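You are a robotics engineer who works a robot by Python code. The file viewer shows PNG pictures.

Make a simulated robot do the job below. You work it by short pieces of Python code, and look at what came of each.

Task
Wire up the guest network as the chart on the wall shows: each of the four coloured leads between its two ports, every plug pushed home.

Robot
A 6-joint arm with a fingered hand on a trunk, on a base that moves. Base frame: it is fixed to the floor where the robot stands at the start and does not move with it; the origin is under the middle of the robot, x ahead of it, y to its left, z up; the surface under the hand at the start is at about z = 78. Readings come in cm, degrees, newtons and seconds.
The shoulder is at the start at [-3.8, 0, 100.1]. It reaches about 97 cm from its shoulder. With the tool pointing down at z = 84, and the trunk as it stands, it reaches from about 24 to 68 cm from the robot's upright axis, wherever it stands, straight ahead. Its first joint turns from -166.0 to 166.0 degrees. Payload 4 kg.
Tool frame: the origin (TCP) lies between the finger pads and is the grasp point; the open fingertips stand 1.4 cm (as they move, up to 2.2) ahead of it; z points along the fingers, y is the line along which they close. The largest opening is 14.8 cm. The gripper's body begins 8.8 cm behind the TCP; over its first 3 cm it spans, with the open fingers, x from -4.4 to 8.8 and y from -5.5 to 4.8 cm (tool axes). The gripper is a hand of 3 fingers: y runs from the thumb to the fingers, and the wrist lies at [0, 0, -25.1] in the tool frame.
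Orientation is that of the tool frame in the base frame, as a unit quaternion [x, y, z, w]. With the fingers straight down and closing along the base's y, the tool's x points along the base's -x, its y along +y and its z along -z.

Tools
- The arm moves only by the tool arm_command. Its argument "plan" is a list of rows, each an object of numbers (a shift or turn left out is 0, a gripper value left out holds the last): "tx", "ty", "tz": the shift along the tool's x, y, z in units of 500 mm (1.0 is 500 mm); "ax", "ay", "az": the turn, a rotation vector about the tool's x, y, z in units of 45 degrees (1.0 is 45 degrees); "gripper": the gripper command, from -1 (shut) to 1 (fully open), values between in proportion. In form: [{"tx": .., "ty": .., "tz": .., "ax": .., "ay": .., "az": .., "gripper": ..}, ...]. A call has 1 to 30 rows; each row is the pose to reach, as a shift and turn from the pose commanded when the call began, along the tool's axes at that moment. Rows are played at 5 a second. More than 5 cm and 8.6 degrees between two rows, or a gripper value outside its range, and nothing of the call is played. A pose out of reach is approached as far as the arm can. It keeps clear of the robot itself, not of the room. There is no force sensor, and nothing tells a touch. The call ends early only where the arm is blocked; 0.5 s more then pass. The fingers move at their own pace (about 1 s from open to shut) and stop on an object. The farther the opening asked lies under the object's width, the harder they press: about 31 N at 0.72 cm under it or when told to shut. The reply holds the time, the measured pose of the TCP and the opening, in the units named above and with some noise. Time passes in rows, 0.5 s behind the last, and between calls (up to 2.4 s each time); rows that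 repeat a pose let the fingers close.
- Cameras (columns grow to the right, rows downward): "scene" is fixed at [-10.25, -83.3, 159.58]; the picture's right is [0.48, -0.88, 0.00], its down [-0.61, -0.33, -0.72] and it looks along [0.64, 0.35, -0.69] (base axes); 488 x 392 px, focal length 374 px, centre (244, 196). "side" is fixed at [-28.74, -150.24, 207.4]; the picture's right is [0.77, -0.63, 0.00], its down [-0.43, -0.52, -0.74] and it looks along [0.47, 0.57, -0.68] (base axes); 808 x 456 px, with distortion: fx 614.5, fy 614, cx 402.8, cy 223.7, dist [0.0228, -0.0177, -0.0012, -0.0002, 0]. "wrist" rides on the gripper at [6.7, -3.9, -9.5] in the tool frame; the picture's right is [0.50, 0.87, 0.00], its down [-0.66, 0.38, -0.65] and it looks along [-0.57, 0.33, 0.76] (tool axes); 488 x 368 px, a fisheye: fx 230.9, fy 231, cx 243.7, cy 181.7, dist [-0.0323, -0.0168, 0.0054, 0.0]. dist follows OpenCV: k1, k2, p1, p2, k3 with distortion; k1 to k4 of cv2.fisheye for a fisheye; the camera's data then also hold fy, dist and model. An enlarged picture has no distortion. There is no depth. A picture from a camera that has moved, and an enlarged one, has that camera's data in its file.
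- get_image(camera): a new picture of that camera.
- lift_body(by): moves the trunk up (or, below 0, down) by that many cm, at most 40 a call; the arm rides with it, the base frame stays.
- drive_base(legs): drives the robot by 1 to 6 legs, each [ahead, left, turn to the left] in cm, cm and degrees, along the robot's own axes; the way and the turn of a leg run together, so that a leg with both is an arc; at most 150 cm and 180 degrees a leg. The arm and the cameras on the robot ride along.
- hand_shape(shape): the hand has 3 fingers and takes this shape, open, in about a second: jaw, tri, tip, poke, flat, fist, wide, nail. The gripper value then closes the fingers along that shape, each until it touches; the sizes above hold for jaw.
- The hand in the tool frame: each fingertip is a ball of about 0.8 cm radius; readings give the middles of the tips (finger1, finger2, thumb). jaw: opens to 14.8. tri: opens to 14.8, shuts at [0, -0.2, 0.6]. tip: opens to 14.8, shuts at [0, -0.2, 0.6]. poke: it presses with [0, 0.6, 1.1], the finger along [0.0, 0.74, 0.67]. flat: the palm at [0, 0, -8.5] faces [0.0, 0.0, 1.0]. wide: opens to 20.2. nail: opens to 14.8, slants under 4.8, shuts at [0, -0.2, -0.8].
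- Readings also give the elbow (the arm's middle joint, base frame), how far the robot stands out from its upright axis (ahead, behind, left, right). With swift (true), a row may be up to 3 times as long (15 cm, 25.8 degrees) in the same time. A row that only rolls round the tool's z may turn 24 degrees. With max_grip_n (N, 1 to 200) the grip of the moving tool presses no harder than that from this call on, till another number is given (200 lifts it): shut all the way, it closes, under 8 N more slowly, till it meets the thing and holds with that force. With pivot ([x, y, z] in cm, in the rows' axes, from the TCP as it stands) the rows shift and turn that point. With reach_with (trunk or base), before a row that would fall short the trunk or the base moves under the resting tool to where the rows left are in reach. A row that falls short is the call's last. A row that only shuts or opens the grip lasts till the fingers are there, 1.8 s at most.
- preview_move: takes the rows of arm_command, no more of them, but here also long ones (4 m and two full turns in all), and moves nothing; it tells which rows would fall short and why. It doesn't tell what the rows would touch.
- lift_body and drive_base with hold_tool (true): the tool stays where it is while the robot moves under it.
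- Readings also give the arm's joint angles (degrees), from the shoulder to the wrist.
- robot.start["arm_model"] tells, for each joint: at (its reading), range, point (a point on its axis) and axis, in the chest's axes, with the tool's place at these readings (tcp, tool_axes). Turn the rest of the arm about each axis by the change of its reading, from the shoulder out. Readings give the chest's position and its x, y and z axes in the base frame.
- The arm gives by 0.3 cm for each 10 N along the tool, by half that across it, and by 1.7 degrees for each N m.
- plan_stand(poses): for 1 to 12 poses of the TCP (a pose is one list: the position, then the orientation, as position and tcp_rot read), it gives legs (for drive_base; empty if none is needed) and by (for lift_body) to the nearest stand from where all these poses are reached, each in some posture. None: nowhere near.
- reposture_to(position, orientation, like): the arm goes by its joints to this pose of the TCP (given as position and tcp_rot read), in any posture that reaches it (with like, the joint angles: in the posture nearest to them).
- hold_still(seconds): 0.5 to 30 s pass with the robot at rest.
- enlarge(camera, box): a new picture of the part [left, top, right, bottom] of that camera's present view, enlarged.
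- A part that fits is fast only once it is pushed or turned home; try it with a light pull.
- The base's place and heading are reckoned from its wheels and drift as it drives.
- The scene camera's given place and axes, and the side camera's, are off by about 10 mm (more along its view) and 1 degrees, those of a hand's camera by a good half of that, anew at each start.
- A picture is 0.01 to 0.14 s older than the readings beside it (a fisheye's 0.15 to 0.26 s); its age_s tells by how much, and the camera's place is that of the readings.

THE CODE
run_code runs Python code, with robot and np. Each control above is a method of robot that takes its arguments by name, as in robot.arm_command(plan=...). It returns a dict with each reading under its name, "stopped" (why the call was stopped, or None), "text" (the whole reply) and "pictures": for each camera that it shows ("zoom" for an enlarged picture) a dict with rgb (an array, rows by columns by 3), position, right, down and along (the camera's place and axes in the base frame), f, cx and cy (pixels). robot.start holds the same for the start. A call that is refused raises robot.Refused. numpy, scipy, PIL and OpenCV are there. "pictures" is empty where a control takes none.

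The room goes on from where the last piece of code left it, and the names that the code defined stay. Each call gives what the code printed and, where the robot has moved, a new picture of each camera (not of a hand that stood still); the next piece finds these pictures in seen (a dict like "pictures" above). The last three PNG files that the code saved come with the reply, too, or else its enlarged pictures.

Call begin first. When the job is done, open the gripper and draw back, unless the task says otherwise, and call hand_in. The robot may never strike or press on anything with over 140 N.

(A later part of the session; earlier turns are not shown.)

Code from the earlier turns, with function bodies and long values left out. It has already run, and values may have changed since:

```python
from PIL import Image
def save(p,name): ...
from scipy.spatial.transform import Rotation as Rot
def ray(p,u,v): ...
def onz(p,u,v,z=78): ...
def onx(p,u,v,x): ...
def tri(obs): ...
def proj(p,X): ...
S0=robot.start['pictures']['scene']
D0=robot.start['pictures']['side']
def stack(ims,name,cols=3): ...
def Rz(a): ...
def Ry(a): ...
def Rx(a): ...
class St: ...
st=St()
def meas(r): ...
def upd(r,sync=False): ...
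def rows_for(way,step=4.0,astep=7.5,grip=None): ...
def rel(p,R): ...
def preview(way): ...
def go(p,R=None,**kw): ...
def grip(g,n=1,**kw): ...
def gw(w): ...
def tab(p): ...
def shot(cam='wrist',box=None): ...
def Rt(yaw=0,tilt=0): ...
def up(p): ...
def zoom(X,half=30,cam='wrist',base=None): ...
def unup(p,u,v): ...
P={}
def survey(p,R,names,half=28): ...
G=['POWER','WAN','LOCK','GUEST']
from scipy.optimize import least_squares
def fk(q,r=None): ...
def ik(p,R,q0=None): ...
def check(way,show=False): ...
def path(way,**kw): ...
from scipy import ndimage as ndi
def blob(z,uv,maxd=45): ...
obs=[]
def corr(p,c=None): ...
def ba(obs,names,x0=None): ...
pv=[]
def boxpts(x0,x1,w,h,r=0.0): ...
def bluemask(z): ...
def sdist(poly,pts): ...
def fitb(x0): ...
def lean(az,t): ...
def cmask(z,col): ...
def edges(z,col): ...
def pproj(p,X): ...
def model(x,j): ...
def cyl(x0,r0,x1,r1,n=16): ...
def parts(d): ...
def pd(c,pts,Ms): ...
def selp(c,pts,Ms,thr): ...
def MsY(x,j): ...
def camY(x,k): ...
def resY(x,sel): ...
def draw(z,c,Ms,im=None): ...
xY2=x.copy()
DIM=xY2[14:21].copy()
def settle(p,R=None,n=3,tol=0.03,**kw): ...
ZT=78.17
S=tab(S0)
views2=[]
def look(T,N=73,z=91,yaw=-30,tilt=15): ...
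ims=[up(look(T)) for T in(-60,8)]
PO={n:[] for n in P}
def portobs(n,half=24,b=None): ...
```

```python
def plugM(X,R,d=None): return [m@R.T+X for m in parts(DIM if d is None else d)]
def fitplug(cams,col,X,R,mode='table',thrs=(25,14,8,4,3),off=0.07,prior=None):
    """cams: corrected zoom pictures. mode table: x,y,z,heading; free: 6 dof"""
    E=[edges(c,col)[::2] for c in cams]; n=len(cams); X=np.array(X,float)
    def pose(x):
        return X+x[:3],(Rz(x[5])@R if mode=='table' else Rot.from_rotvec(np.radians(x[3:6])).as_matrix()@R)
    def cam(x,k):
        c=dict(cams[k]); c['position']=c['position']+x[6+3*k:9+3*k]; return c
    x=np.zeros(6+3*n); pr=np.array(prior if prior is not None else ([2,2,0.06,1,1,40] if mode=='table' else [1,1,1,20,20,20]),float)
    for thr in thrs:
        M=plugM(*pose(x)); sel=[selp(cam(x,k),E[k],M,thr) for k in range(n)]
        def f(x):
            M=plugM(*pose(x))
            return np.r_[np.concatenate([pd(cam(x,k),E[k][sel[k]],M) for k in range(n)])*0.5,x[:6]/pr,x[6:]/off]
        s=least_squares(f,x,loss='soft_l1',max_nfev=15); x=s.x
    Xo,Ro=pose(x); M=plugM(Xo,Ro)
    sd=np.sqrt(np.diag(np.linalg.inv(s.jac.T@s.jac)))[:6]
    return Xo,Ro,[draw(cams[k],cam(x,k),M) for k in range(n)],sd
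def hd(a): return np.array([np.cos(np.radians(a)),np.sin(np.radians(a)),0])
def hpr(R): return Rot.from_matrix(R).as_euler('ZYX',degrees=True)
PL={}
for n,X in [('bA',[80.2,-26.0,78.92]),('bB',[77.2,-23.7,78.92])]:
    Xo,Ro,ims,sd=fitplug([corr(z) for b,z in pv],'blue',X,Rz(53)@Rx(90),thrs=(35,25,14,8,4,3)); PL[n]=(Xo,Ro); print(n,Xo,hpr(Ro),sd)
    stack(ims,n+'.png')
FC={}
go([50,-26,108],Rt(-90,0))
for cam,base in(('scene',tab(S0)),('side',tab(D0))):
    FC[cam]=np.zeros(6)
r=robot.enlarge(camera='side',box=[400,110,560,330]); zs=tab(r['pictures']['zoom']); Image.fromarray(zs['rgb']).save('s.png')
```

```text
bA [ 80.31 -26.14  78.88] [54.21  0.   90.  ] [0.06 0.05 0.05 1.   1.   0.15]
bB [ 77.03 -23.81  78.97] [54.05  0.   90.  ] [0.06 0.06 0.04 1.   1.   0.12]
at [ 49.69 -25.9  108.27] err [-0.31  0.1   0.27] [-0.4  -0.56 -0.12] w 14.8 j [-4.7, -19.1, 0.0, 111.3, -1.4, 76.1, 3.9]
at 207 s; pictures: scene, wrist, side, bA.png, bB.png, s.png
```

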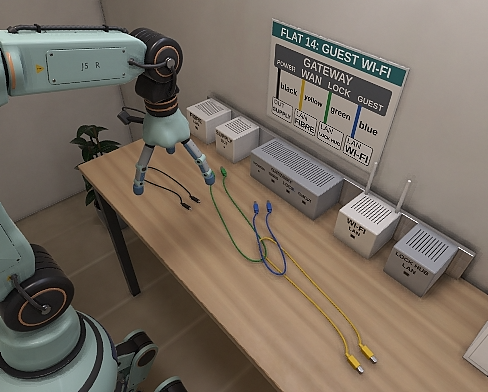

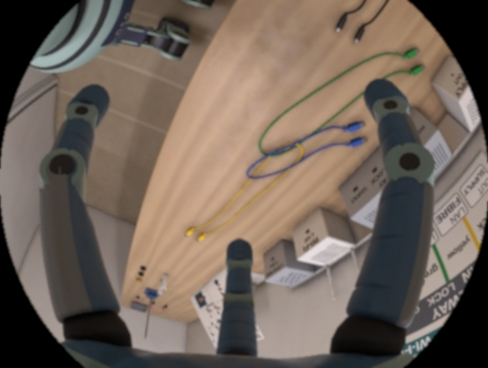

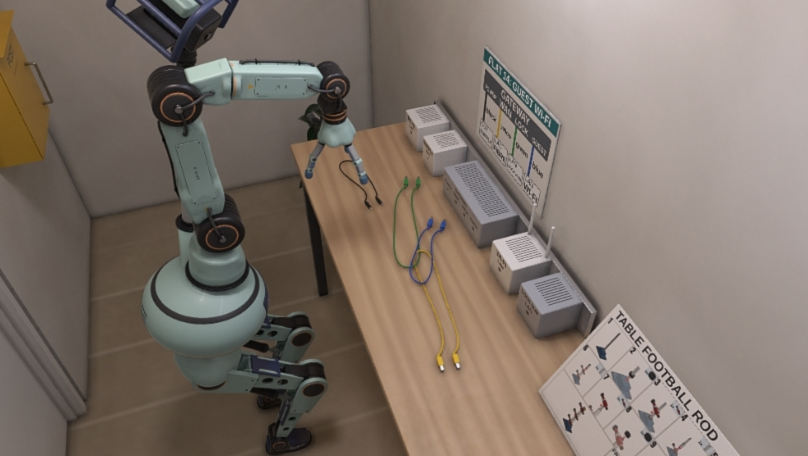

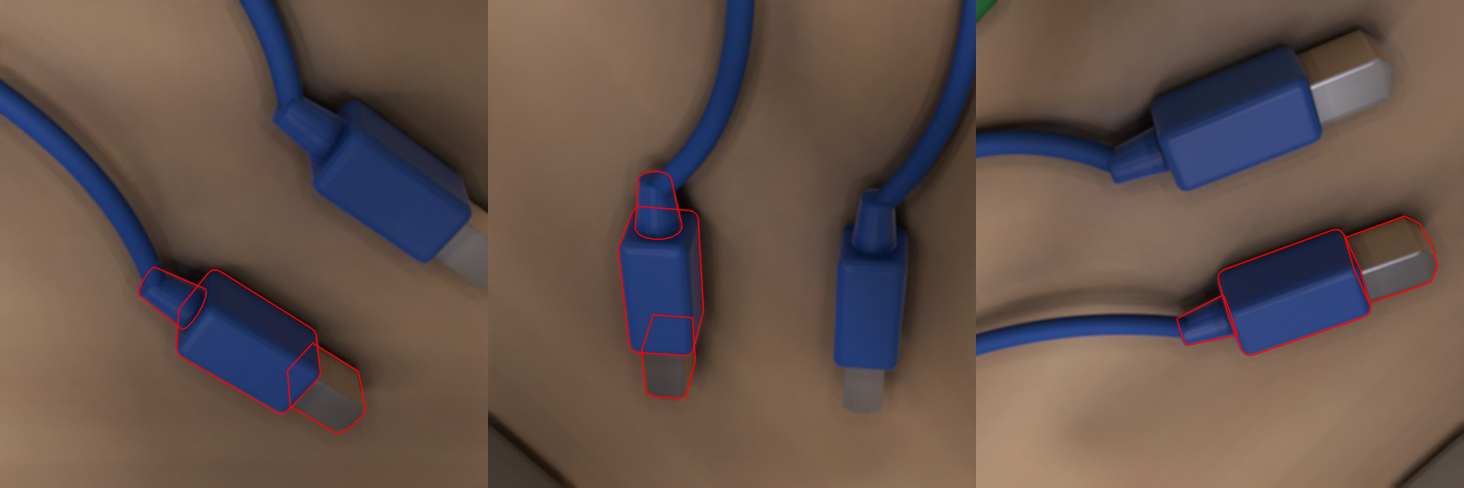

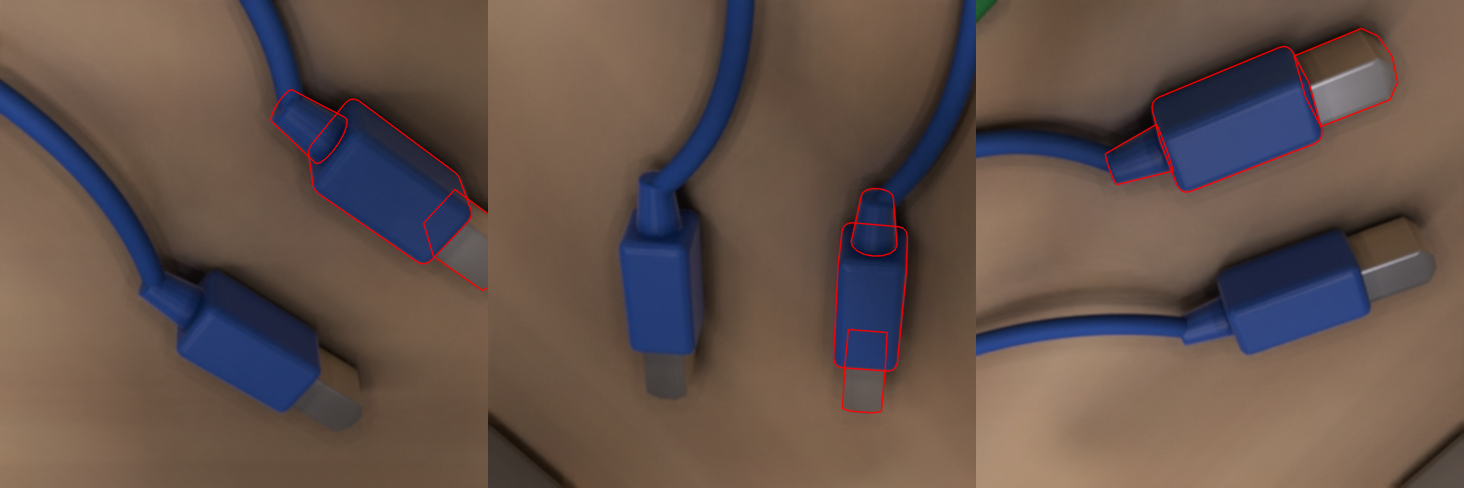

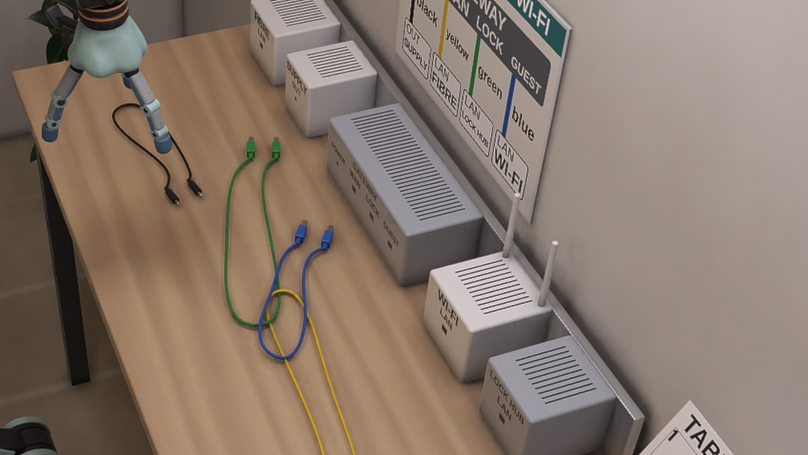

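```python
def cen(n): X,R=PL[n]; return X-R[:,0]*1.27
for j,n in enumerate(['yA','yB']): c=xY2[6+4*j:10+4*j]; PL[n]=(c[:3].copy(),Rz(c[3])@Rx(90))
fobs={'scene':[],'side':[]}
for n,uv in [('FIBRE',(198.6,126.4)),('SUPPLY',(225.4,145.2)),('WIFI',(357.3,236.6)),('HUB',(406,273.5)),('WAN',(272.8,178.2))]: fobs['scene'].append((S,P[n],uv))
for n,uv in [('yA',(368,352)),('yB',(353,362)),('bA',(269,207)),('bB',(255.5,207))]: fobs['scene'].append((S,cen(n),uv))
for n,uv in [('FIBRE',(263,46)),('SUPPLY',(296,99)),('WIFI',(445,329)),('HUB',(503,420)),('WAN',(354,189)),('GUEST',(390,244))]: fobs['side'].append((zs,P[n],uv))
for n,uv in [('bA',(327,237)),('bB',(301,234))]: fobs['side'].append((zs,cen(n),uv))
for n,uv in [('yA',(457,359)),('yB',(441,362))]: fobs['side'].append((tab(D0),cen(n),uv))
def fitfix(cam):
    def f(x): return np.r_[np.concatenate([(proj(corr(p,x),X)[0]-uv)/p['f']*np.linalg.norm(X-p['position']) for p,X,uv in fobs[cam]])/0.1,x[:3]/1.5,x[3:]/1.5]
    s=least_squares(f,FC[cam]); FC[cam]=s.x; print(cam,s.x,np.abs(s.fun[:-6]).max()*.1,np.std(s.fun[:-6])*.1)
for cam in FC: fitfix(cam)
BASE={'scene':corr(S,FC['scene']),'side':corr(tab(D0),FC['side'])}
def Z(X,cam='wrist',half=None):
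    if cam=='wrist': return corr(zoom(X,half or 50,base=corr(shot())))
    return corr(zoom(X,half or (32 if cam=='scene' else 45),cam,base=BASE[cam]),FC[cam])
# refine on enlarged views
for cam in FC:
    new=[]
    for n in P:
        z=Z(P[n],cam); bl=blob(z,proj(z,P[n])[0],14)
        raw=dict(z); b=tab(S0 if cam=='scene' else D0)
        for k in('position','right','down','along'): raw[k]=b[k]
        if bl: new.append((raw,P[n],bl[1]))
    for n in PL:
        z=Z(cen(n),cam); col='blue' if n[0]=='b' else 'yellow'
        m=ndi.binary_opening(cmask(z,col),np.ones((3,3)),iterations=7); L,k=ndi.label(m)
        cs=np.array(ndi.center_of_mass(m,L,range(1,k+1)))[:,::-1]; uv=proj(z,cen(n))[0]; j=np.argmin(np.linalg.norm(cs-uv,axis=1))
        raw=dict(z)
        for k in('position','right','down','along'): raw[k]=b[k]
        new.append((raw,cen(n),cs[j]))
    print(len(new)); fobs[cam]=new; fitfix(cam)
BASE={'scene':corr(S,FC['scene']),'side':corr(tab(D0),FC['side'])}
ims=[]
for cam in FC:
    z=Z(cen('bB'),cam); ims.append(draw(z,z,plugM(*PL['bA'])+plugM(*PL['bB'])))
stack(ims,'a.png')
```

```text
scene [ 0.95  1.63  2.49  1.41  0.08 -1.64] 1.0418025630337553 0.3429824226433959
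side [-1.11  1.58  0.62 -0.06  0.03 -0.44] 0.25575329749630277 0.12412021320206859
10
scene [ 1.81  0.69  1.22  1.22 -0.31 -0.86] 0.19692241342926353 0.10421656474435835
12
side [-1.88  2.56  0.54  0.2   0.31 -0.89] 0.26592886252802966 0.09902043364876169
at 207 s; pictures: a.png
```

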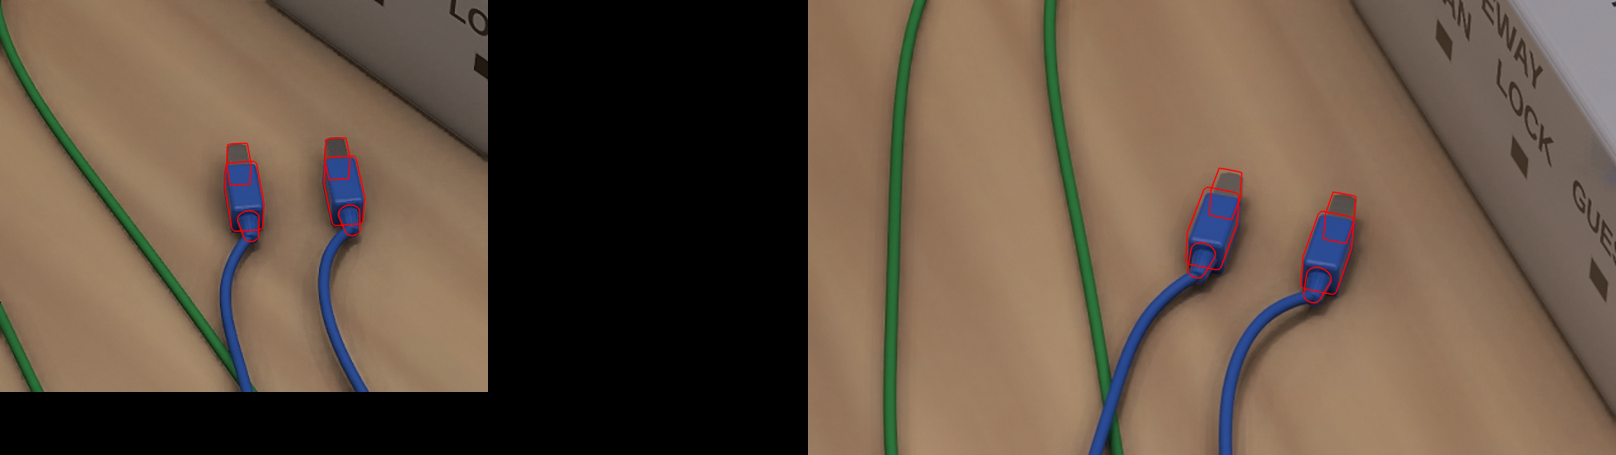

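```python
def Ry_to(h): return Rt(((h-90+260)%360)-260,0)   # tool y along heading h
def show(X,name='a.png',wh=50,extra=()):
    zs_=[Z(X,'wrist',wh),Z(X,'scene'),Z(X,'side')]
    stack([up(zs_[0]),zs_[1]['rgb'],zs_[2]['rgb'][:,160:648]]+list(extra),name,3); return zs_
def rebase(k=1.0):
    st.cp=st.cp+k*(st.p-st.cp); st.cR=Rot.from_rotvec(k*Rot.from_matrix(st.R@st.cR.T).as_rotvec()).as_matrix()@st.cR
upd(robot.hand_shape(shape='poke'))
c=cen('bB'); u=hd(144); R=Ry_to(144)
def tp(s_,h_): return np.array([c[0],c[1],ZT])+u*s_+[0,0,h_+0.58]
go(tp(-1.8,8),R); rebase(); go(tp(-1.8,3.0),R)
print(st.r['fingertips'])
show(c)
```

```text
at [ 77.66 -25.77  87.15] err [-0.08  0.13  0.4 ] [-0.32 -0.52  0.02] w 0.0 j [-2.7, 32.8, 0.0, 72.9, -0.9, 62.6, -142.0]
at [ 77.8  -25.83  81.41] err [ 0.06  0.07 -0.34] [ 0.07 -0.09  0.17] w 0.0 j [-2.4, 37.2, 0.0, 74.4, -0.5, 57.2, -142.6]
[[1.57, 0.98, -3.19], [-1.61, 1.04, -3.32], [0.03, -0.02, 0.61]]
at 214 s; pictures: scene, wrist, side, a.png
```

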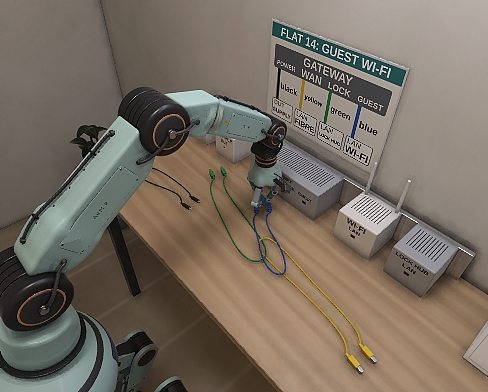

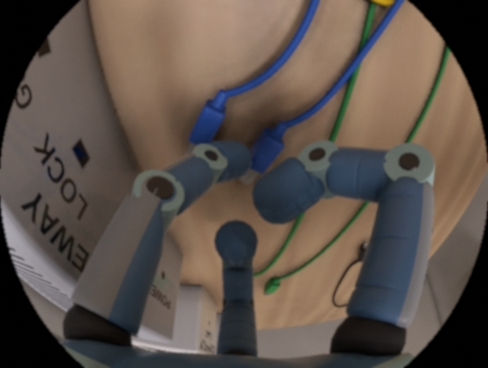

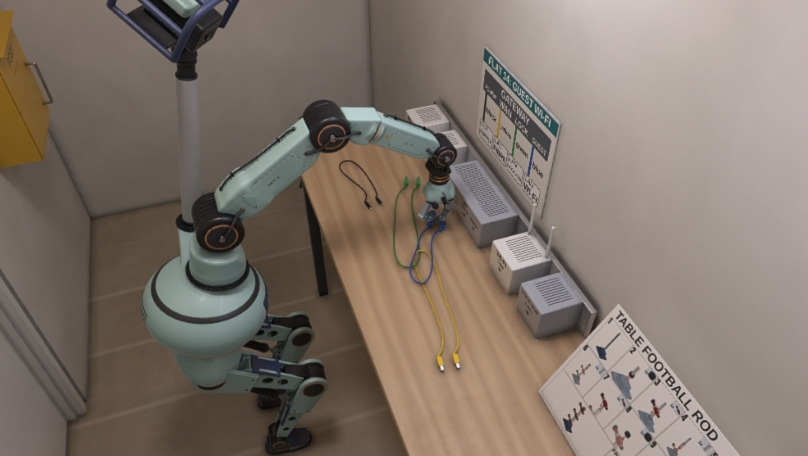

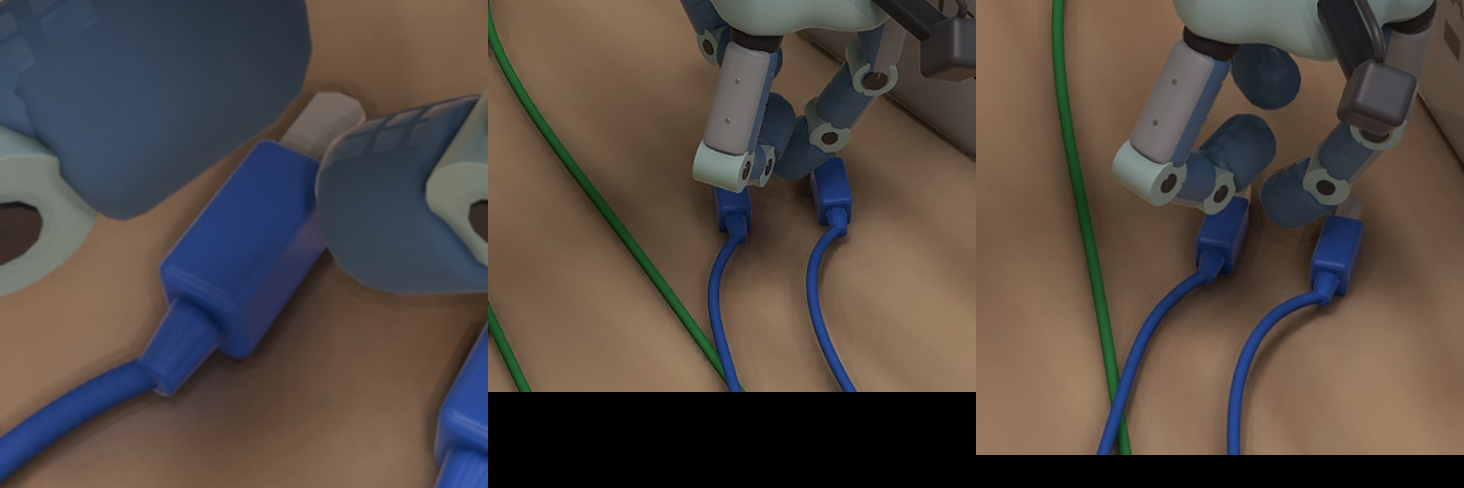

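```python
def rest(t=0.5):
    upd(robot.hold_still(seconds=t)); f=fk(st.r['joint angles'])[0]; print('rest',st.p,'fk',f,'cmd',st.cp); return f
rest(); rebase()
go(tp(-1.8,1.55),step=0.5); rest()
ims=[]
for s_,h_ in [(-1.35,1.55),(-0.8,1.85),(-0.2,2.1),(0.5,2.25),(1.1,2.25)]:
    go(tp(s_,h_),step=0.3)
    ims.append(Z(c,'side',30)['rgb'][:,160:648])
go(tp(1.1,6)); ims.append(Z(c,'side',30)['rgb'][:,160:648])
stack(ims,'a.png')
```

```text
rest [ 77.79 -25.82  81.45] fk [ 77.86 -25.76  81.46] cmd [ 77.74 -25.9   81.75]
at [ 77.86 -26.13  80.44] err [ 0.12 -0.24  0.14] [0. 0. 0.] w 0.0 j [-2.2, 37.7, 0.0, 75.1, -0.4, 55.8, -142.8]
rest [ 77.85 -26.14  80.46] fk [ 77.8  -25.94  80.49] cmd [ 77.74 -25.9   80.3 ]
at [ 77.37 -25.65  80.52] err [-0.01 -0.02  0.22] [-0.09 -0.07 -0.  ] w 0.0 j [-2.6, 37.0, 0.0, 76.5, -0.6, 55.1, -142.2]
at [ 76.95 -25.16  80.75] err [0.02 0.15 0.15] [-0.09 -0.07 -0.  ] w 0.0 j [-2.9, 36.2, 0.0, 77.6, -0.6, 54.8, -141.9]
at [ 76.44 -24.99  80.99] err [-0.01 -0.03  0.14] [-0.09 -0.07 -0.  ] w 0.0 j [-3.3, 35.3, 0.0, 78.7, -0.7, 54.6, -141.5]
at [ 75.67 -24.71  81.2 ] err [-0.21 -0.17  0.2 ] [0. 0. 0.] w 0.0 j [-3.6, 34.2, 0.0, 80.6, -0.8, 53.8, -141.1]
at [ 75.34 -24.27  81.42] err [-0.06 -0.08  0.42] [-0.09 -0.07 -0.  ] w 0.0 j [-4.0, 33.7, 0.0, 81.5, -0.9, 53.4, -140.7]
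at [ 75.22 -24.25  84.96] err [-0.17 -0.06  0.21] [-0.09 -0.07 -0.  ] w 0.0 j [-4.1, 30.6, 0.0, 80.7, -0.9, 57.3, -140.7]
at 221 s; pictures: scene, wrist, side, a.png
```

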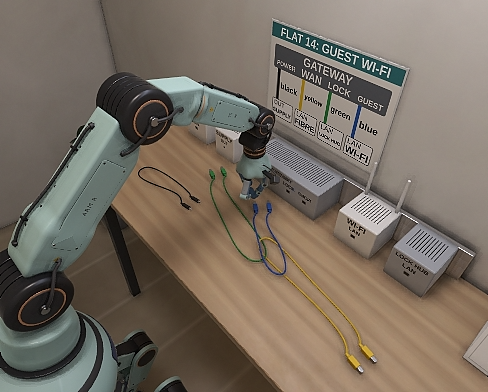

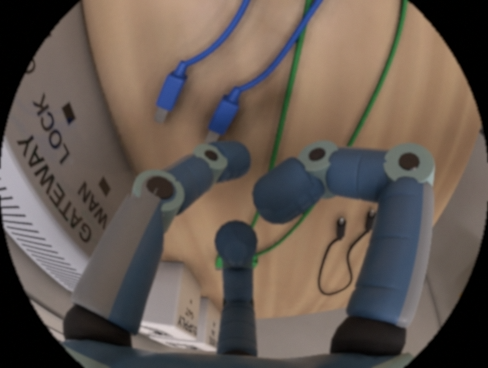

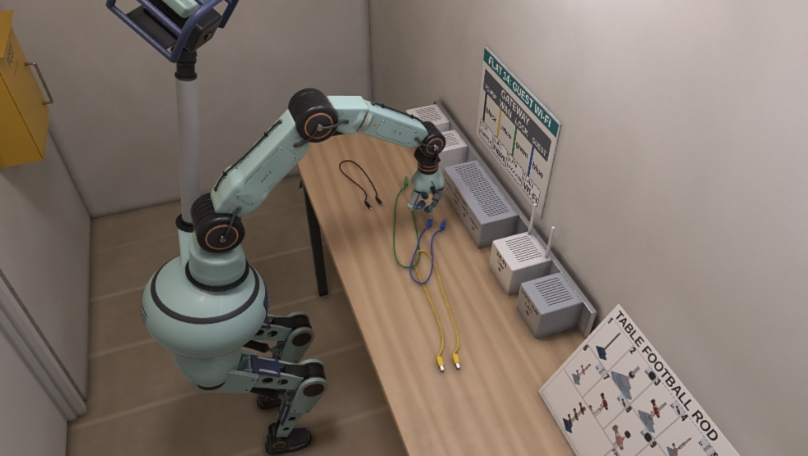

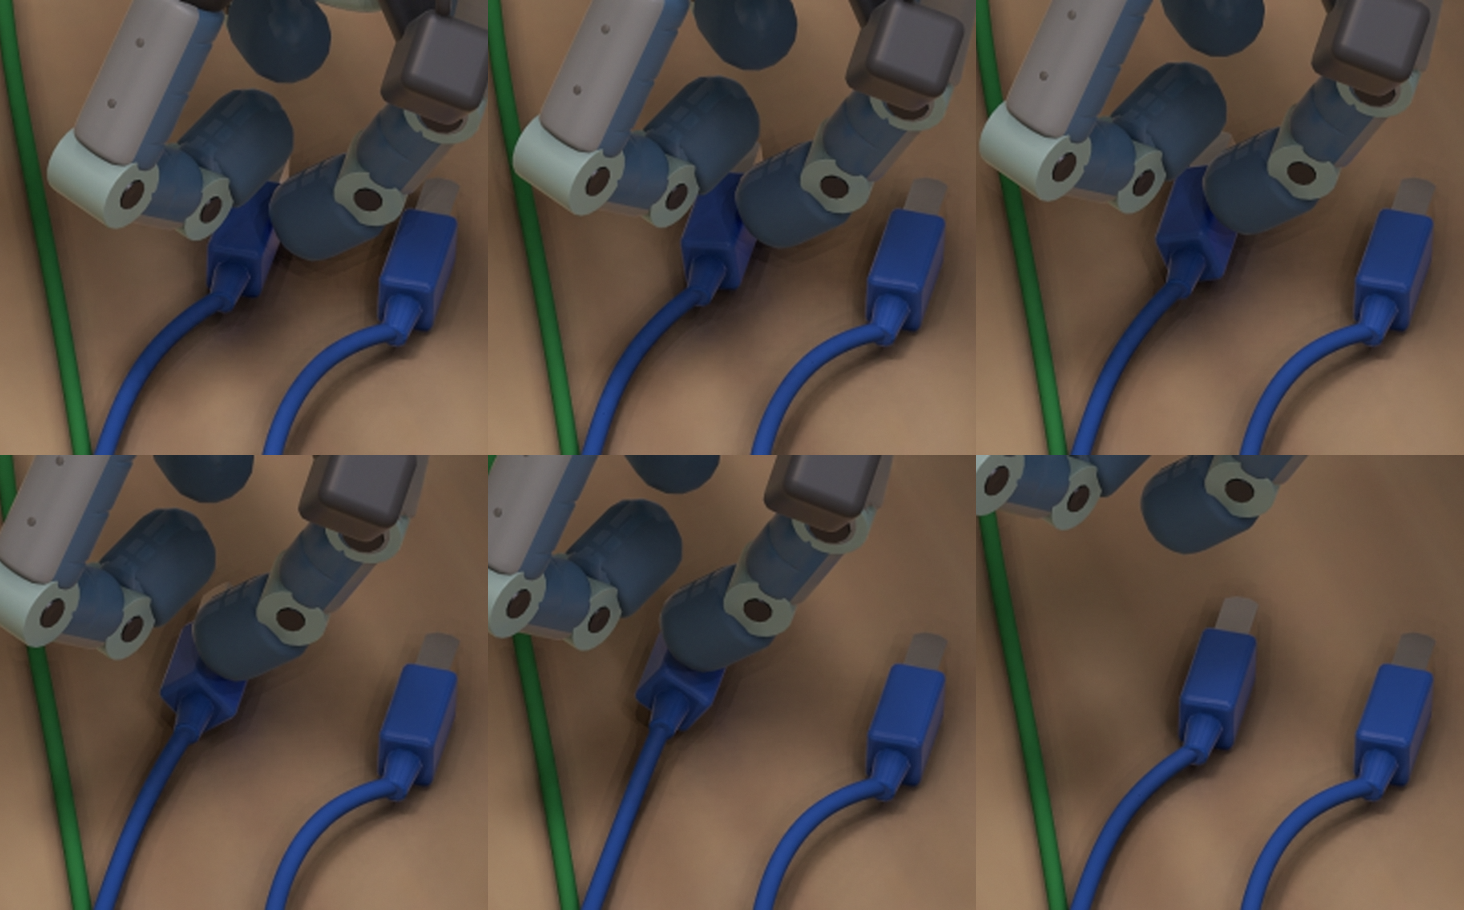

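```python
z=Z(c,'wrist',50); Xo,Ro,ims,sd=fitplug([z],'blue',*PL['bB']); print(Xo,hpr(Ro)); PL['bB']=(Xo,Ro)
c=cen('bB')
go(tp(-1.8,5)); go(tp(-1.8,1.4),step=1); rest()
ims=[]
for s_,h_ in [(-1.35,1.4),(-0.8,1.7),(-0.2,1.95),(0.5,2.05),(1.1,2.0),(1.5,1.85)]:
    go(tp(s_,h_),step=0.3)
    if s_>0: ims.append(Z(c,'side',30)['rgb'][:,160:648])
stack(ims,'a.png')
```

```text
[ 76.9  -23.49  79.02] [55.48 -0.   90.  ]
at [ 77.53 -25.7   83.97] err [-0.1  -0.11  0.22] [0.09 0.07 0.  ] w 0.0 j [-2.6, 34.8, 0.0, 74.5, -0.5, 59.4, -142.4]
at [ 77.39 -25.56  80.52] err [-0.25  0.04  0.37] [0. 0. 0.] w 0.0 j [-2.6, 37.3, 0.0, 75.9, -0.5, 55.4, -142.3]
rest [ 77.36 -25.58  80.56] fk [ 77.49 -25.57  80.55] cmd [ 77.63 -25.59  80.15]
at [ 77.23 -25.41  80.38] err [-0.04 -0.08  0.23] [0. 0. 0.] w 0.0 j [-2.8, 37.0, 0.0, 76.7, -0.6, 55.0, -142.0]
at [ 76.8  -25.11  80.67] err [-0.02 -0.11  0.22] [-0.09 -0.07 -0.  ] w 0.0 j [-3.2, 36.2, 0.0, 77.8, -0.7, 54.6, -141.6]
at [ 76.51 -24.73  80.87] err [ 0.17 -0.08  0.17] [-0.09 -0.07 -0.  ] w 0.0 j [-3.5, 35.3, 0.0, 79.1, -0.8, 54.2, -141.3]
at [ 75.82 -24.27  81.  ] err [ 0.05 -0.03  0.2 ] [0. 0. 0.] w 0.0 j [-4.0, 34.5, 0.0, 80.5, -0.9, 53.6, -140.7]
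at [ 75.2  -23.9   81.12] err [-0.09 -0.01  0.37] [0. 0. 0.] w 0.0 j [-4.4, 33.7, 0.0, 82.1, -1.0, 52.9, -140.2]
at [ 74.89 -23.78  80.81] err [-0.07 -0.13  0.21] [-0.09 -0.07 -0.  ] w 0.0 j [-4.6, 33.4, 0.0, 82.9, -1.1, 52.3, -140.0]
at 229 s; pictures: scene, wrist, side, a.png
```

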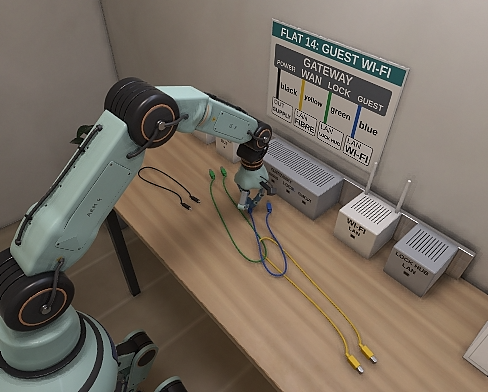

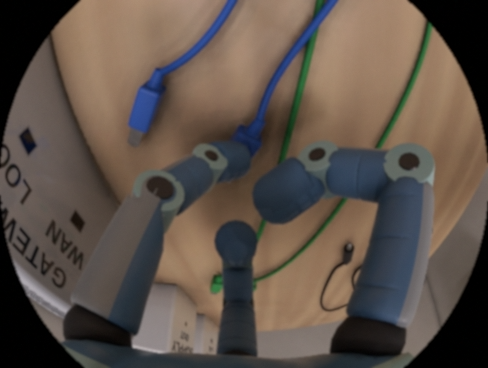

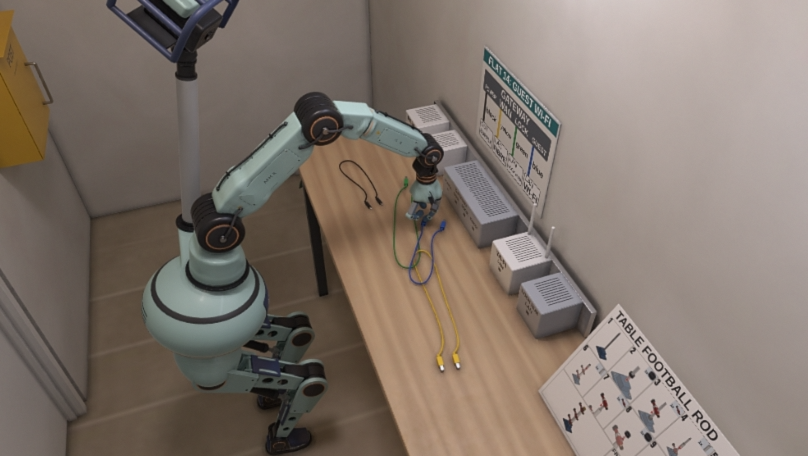

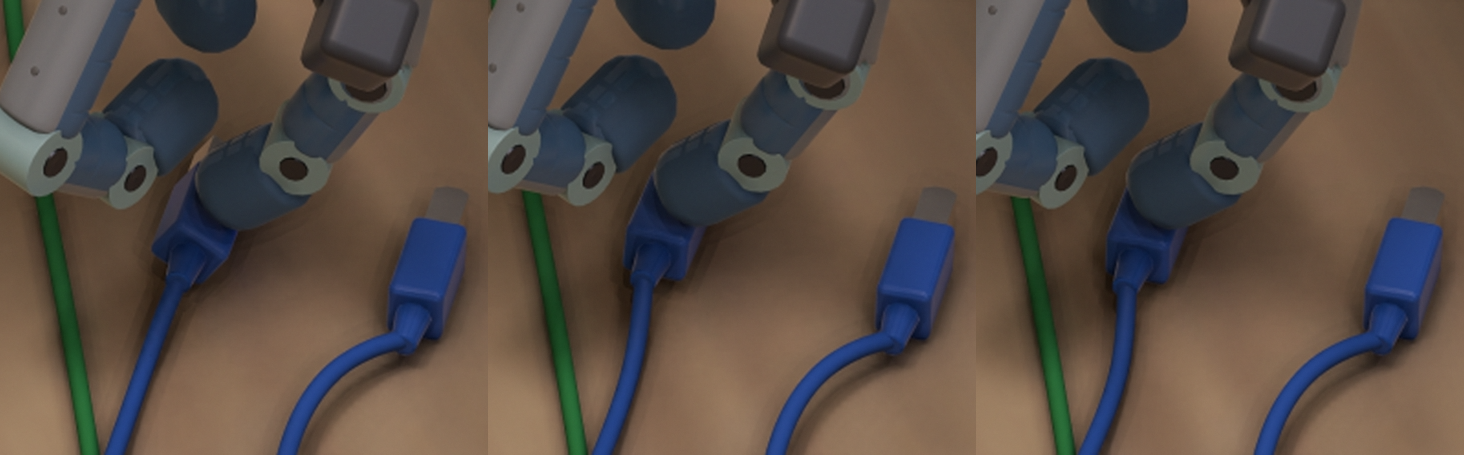

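```python
rest(15)
ims=[]
for h_ in [2.1,2.5,3.2,6]:
    go(tp(1.5,h_),step=0.3); ims.append(Z(c,'side',30)['rgb'][:,160:648])
rest(3); ims.append(Z(c,'side',30)['rgb'][:,160:648]); ims.append(up(Z(c)))
stack(ims,'a.png')
```

```text
rest [ 74.88 -23.79  80.81] fk [ 74.95 -23.66  80.92] cmd [ 74.96 -23.65  80.6 ]
at [ 74.92 -23.68  81.  ] err [-0.04 -0.02  0.15] [0. 0. 0.] w 0.0 j [-4.7, 33.3, 0.0, 82.7, -1.1, 52.6, -139.9]
at [ 74.94 -23.7   81.45] err [-0.02 -0.05  0.2 ] [0. 0. 0.] w 0.0 j [-4.6, 32.9, 0.0, 82.7, -1.1, 53.0, -140.0]
at [ 74.82 -23.65  82.24] err [-0.15  0.    0.29] [0. 0. 0.] w 0.0 j [-4.6, 32.2, 0.0, 82.6, -1.0, 53.9, -140.0]
at [ 74.9  -23.81  85.12] err [-0.06 -0.16  0.37] [0. 0. 0.] w 0.0 j [-4.7, 30.2, 0.0, 81.2, -1.0, 57.2, -140.0]
rest [ 74.88 -23.82  85.11] fk [ 75.01 -23.6   85.11] cmd [ 74.96 -23.65  84.75]
at 251 s; pictures: scene, wrist, side, a.png
```

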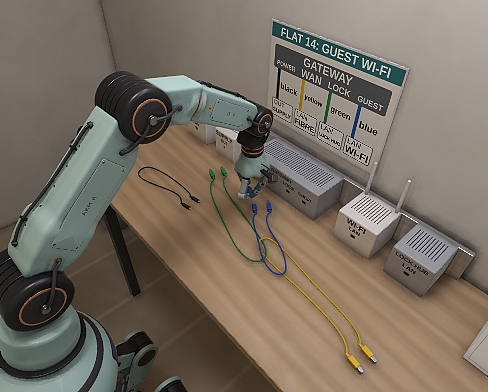

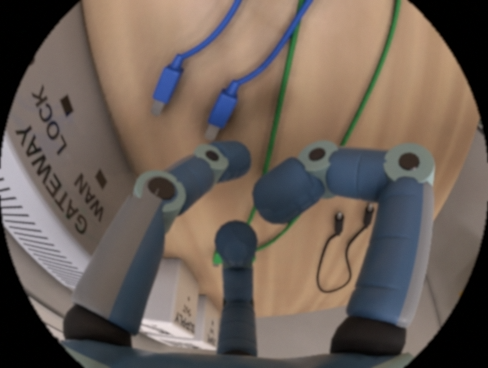

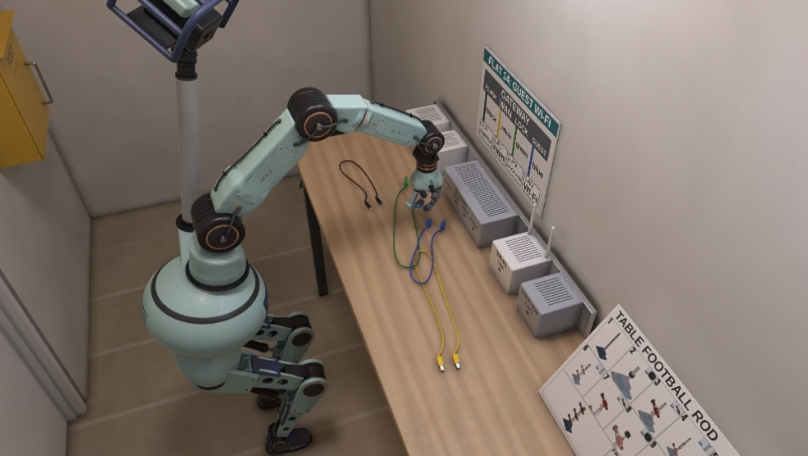

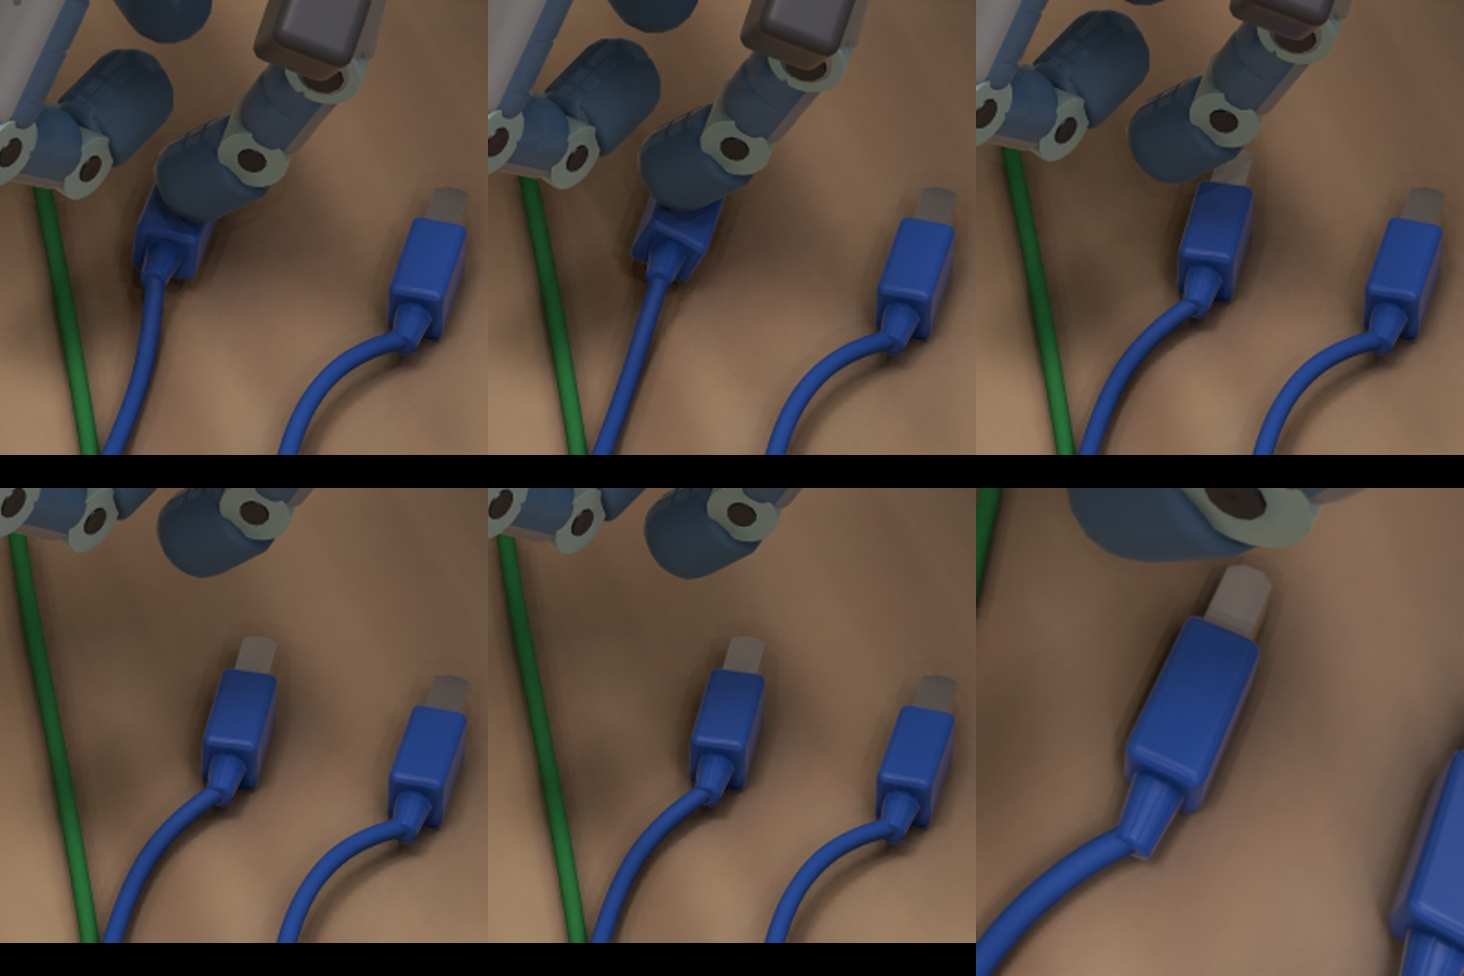

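```python
z=Z(c,'wrist',50); Xo,Ro,ims,sd=fitplug([z],'blue',*PL['bB']); print(Xo,hpr(Ro)); PL['bB']=(Xo,Ro)
c=cen('bB'); u=hd(hpr(Ro)[0]-90)
rebase()
go(tp(-1.9,5)); go(tp(-1.9,1.45),step=1); rest()
ims=[]
for s_,h_ in [(-1.35,1.45),(-0.8,1.8),(-0.2,2.05),(0.5,2.15),(1.1,2.1),(1.3,2.0)]:
    go(tp(s_,h_),step=0.3)
    if s_>0: ims.append(Z(c,'side',30)['rgb'][:,160:648])
for h_ in [2.3,3.0,6]:
    go(tp(1.3,h_),step=0.3); ims.append(Z(c,'side',30)['rgb'][:,160:648])
stack(ims,'a.png')
```

```text
[ 76.64 -23.44  78.98] [57.32  0.   90.  ]
at [ 74.41 -23.47  83.72] err [ 0.06  0.01 -0.03] [-0. -0.  0.] w 0.0 j [-4.9, 30.4, 0.0, 83.4, -1.1, 54.9, -139.7]
at [ 74.33 -23.35  79.97] err [-0.02  0.13 -0.23] [-0. -0.  0.] w 0.0 j [-5.0, 33.4, 0.0, 84.5, -1.2, 50.7, -139.5]
rest [ 74.34 -23.35  79.97] fk [ 74.42 -23.28  80.1 ] cmd [ 74.35 -23.48  80.2 ]
at [ 74.74 -23.62  80.16] err [-0.07  0.16 -0.04] [-0. -0.  0.] w 0.0 j [-4.6, 34.1, 0.0, 83.3, -1.1, 51.4, -139.9]
at [ 75.15 -23.93  80.35] err [-0.12  0.15 -0.2 ] [-0. -0.  0.] w 0.0 j [-4.3, 34.2, 0.0, 82.3, -1.0, 52.2, -140.3]
at [ 75.81 -24.4   80.62] err [ 0.03  0.   -0.18] [-0. -0.  0.] w 0.0 j [-3.9, 34.7, 0.0, 80.6, -0.9, 53.3, -140.9]
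at [ 76.4  -24.53  80.81] err [ 0.03  0.24 -0.09] [-0. -0.  0.] w 0.0 j [-3.6, 35.5, 0.0, 79.0, -0.8, 54.2, -141.1]
at [ 76.84 -25.04  80.76] err [-0.04  0.06 -0.09] [-0. -0.  0.] w 0.0 j [-3.2, 36.1, 0.0, 77.7, -0.7, 54.8, -141.7]
at [ 77.03 -25.05  80.78] err [-0.01  0.16  0.03] [-0. -0.  0.] w 0.0 j [-3.1, 36.4, 0.0, 77.1, -0.7, 55.1, -141.8]
at [ 76.96 -25.07  81.04] err [-0.09  0.14 -0.01] [-0. -0.  0.] w 0.0 j [-3.1, 36.2, 0.0, 77.1, -0.7, 55.3, -141.8]
at [ 76.95 -25.28  81.71] err [-0.09 -0.07 -0.04] [-0. -0.  0.] w 0.0 j [-3.0, 35.6, 0.0, 77.1, -0.7, 56.0, -141.8]
at [ 77.02 -25.16  84.56] err [-0.03  0.05 -0.19] [-0. -0.  0.] w 0.0 j [-3.1, 33.5, 0.0, 75.7, -0.6, 59.4, -141.8]
at 263 s; pictures: scene, wrist, side, a.png
```

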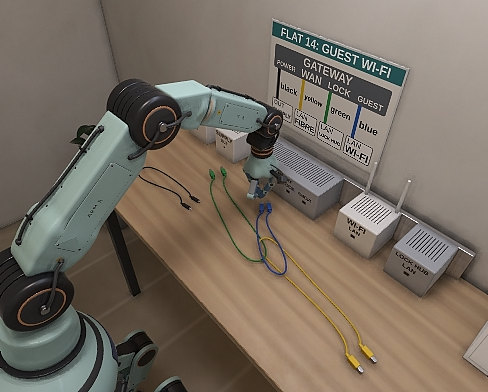

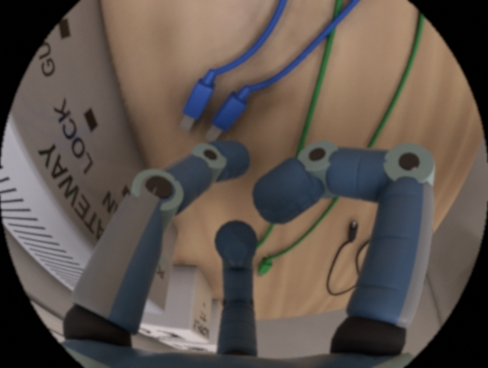

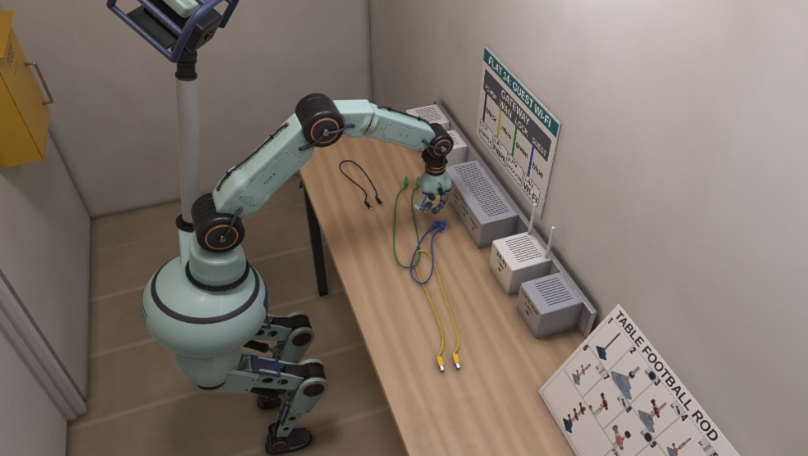

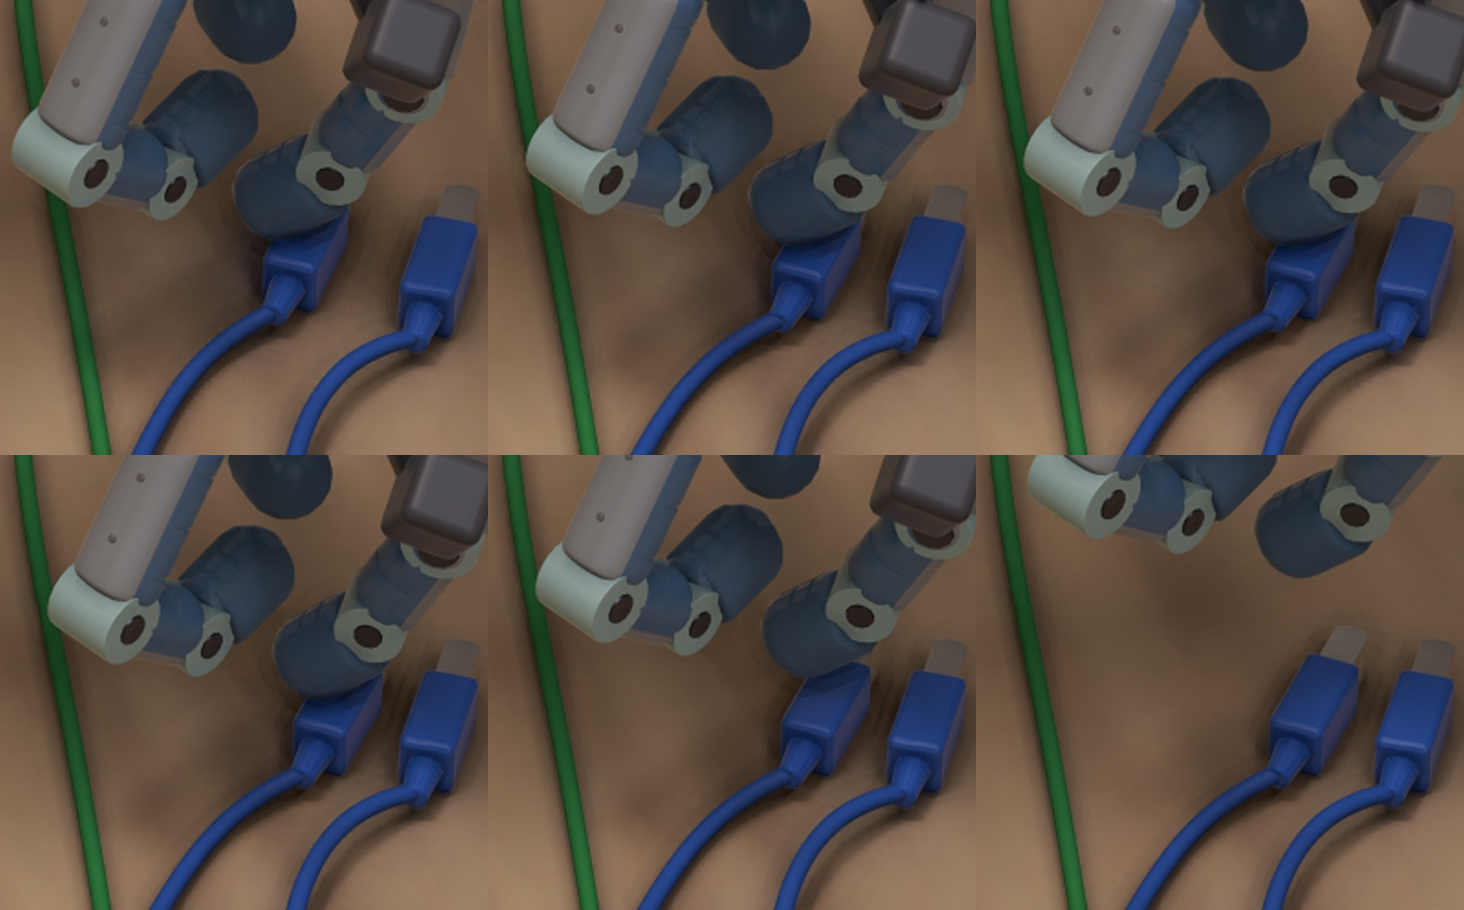

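```python
z=Z(c+u*2.5,'wrist',50)
X,R_=PL['bB']
Xo,Ro,ims,sd=fitplug([z],'blue',X+u*1.9,Rz(-6)@R_,thrs=(20,12,8,4,3)); print(Xo,hpr(Ro)); PL['bB']=(Xo,Ro)
Xo,Ro,ims2,sd=fitplug([z],'blue',*PL['bA'],thrs=(14,8,4,3)); print(Xo,hpr(Ro)); PL['bA']=(Xo,Ro)
stack(ims+ims2,'a.png')
c=(cen('bA')+cen('bB'))/2; u=hd(144); print(np.linalg.norm(cen('bA')-cen('bB')))
```

```text
[ 78.46 -24.94  78.98] [46.43  0.   90.  ]
[ 80.23 -26.11  78.95] [54.28  0.   90.  ]
2.299833996510017
at 263 s; pictures: a.png
```

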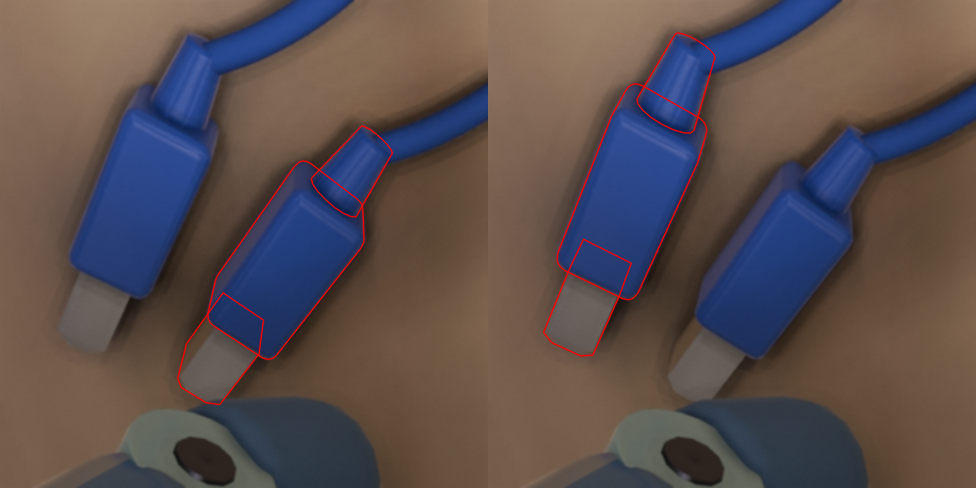

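```python
c=(cen('bA')+cen('bB'))/2-hd(50)*1.7; u=hd(144)
go(tp(0.1,5)); go(tp(0.15,1.3),step=0.6); rest()
ims=[Z(c,'side',30)['rgb'][:,160:648]]
go(tp(0.8,1.0),step=0.3); ims.append(Z(c,'side',30)['rgb'][:,160:648])
go(tp(1.8,1.0)+hd(54)*0.7,step=0.3); ims.append(Z(c,'side',30)['rgb'][:,160:648])
go(tp(3.5,1.0)+hd(54)*1.4,step=0.4); ims.append(Z(c,'side',30)['rgb'][:,160:648])
go(tp(3.2,6)); ims.append(Z(c,'side',30)['rgb'][:,160:648])
stack(ims,'a.png')
```

```text
at [ 77.25 -27.61  83.82] err [-0.11  0.13  0.07] [0.02 0.16 0.  ] w 0.0 j [-0.6, 34.3, 0.0, 75.6, 0.0, 58.7, -144.6]
at [ 77.25 -27.65  79.81] err [-0.07  0.07 -0.24] [-0.14  0.18  0.  ] w 0.0 j [-0.5, 37.6, 0.0, 76.4, -0.1, 54.6, -144.6]
rest [ 77.25 -27.65  79.86] fk [ 77.35 -27.73  79.85] cmd [ 77.32 -27.71  80.05]
at [ 76.93 -27.31  79.55] err [ 0.14  0.02 -0.2 ] [-0.16  0.02 -0.  ] w 0.0 j [-1.0, 37.1, 0.0, 78.1, -0.2, 53.4, -144.0]
at [ 76.47 -26.07  79.68] err [ 0.08  0.1  -0.07] [-0.07  0.09  0.  ] w 0.0 j [-2.1, 36.4, 0.0, 79.3, -0.5, 52.9, -142.9]
at [ 75.18 -24.68  79.58] err [-0.25 -0.07 -0.17] [-0.07  0.09  0.  ] w 0.0 j [-3.7, 34.9, 0.0, 82.2, -0.9, 51.5, -141.0]
at [ 74.73 -25.88  84.64] err [-0.13  0.04 -0.11] [-0.07  0.09  0.  ] w 0.0 j [-2.5, 30.0, 0.0, 82.3, -0.5, 56.2, -142.5]
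at 270 s; pictures: scene, wrist, side, a.png
```

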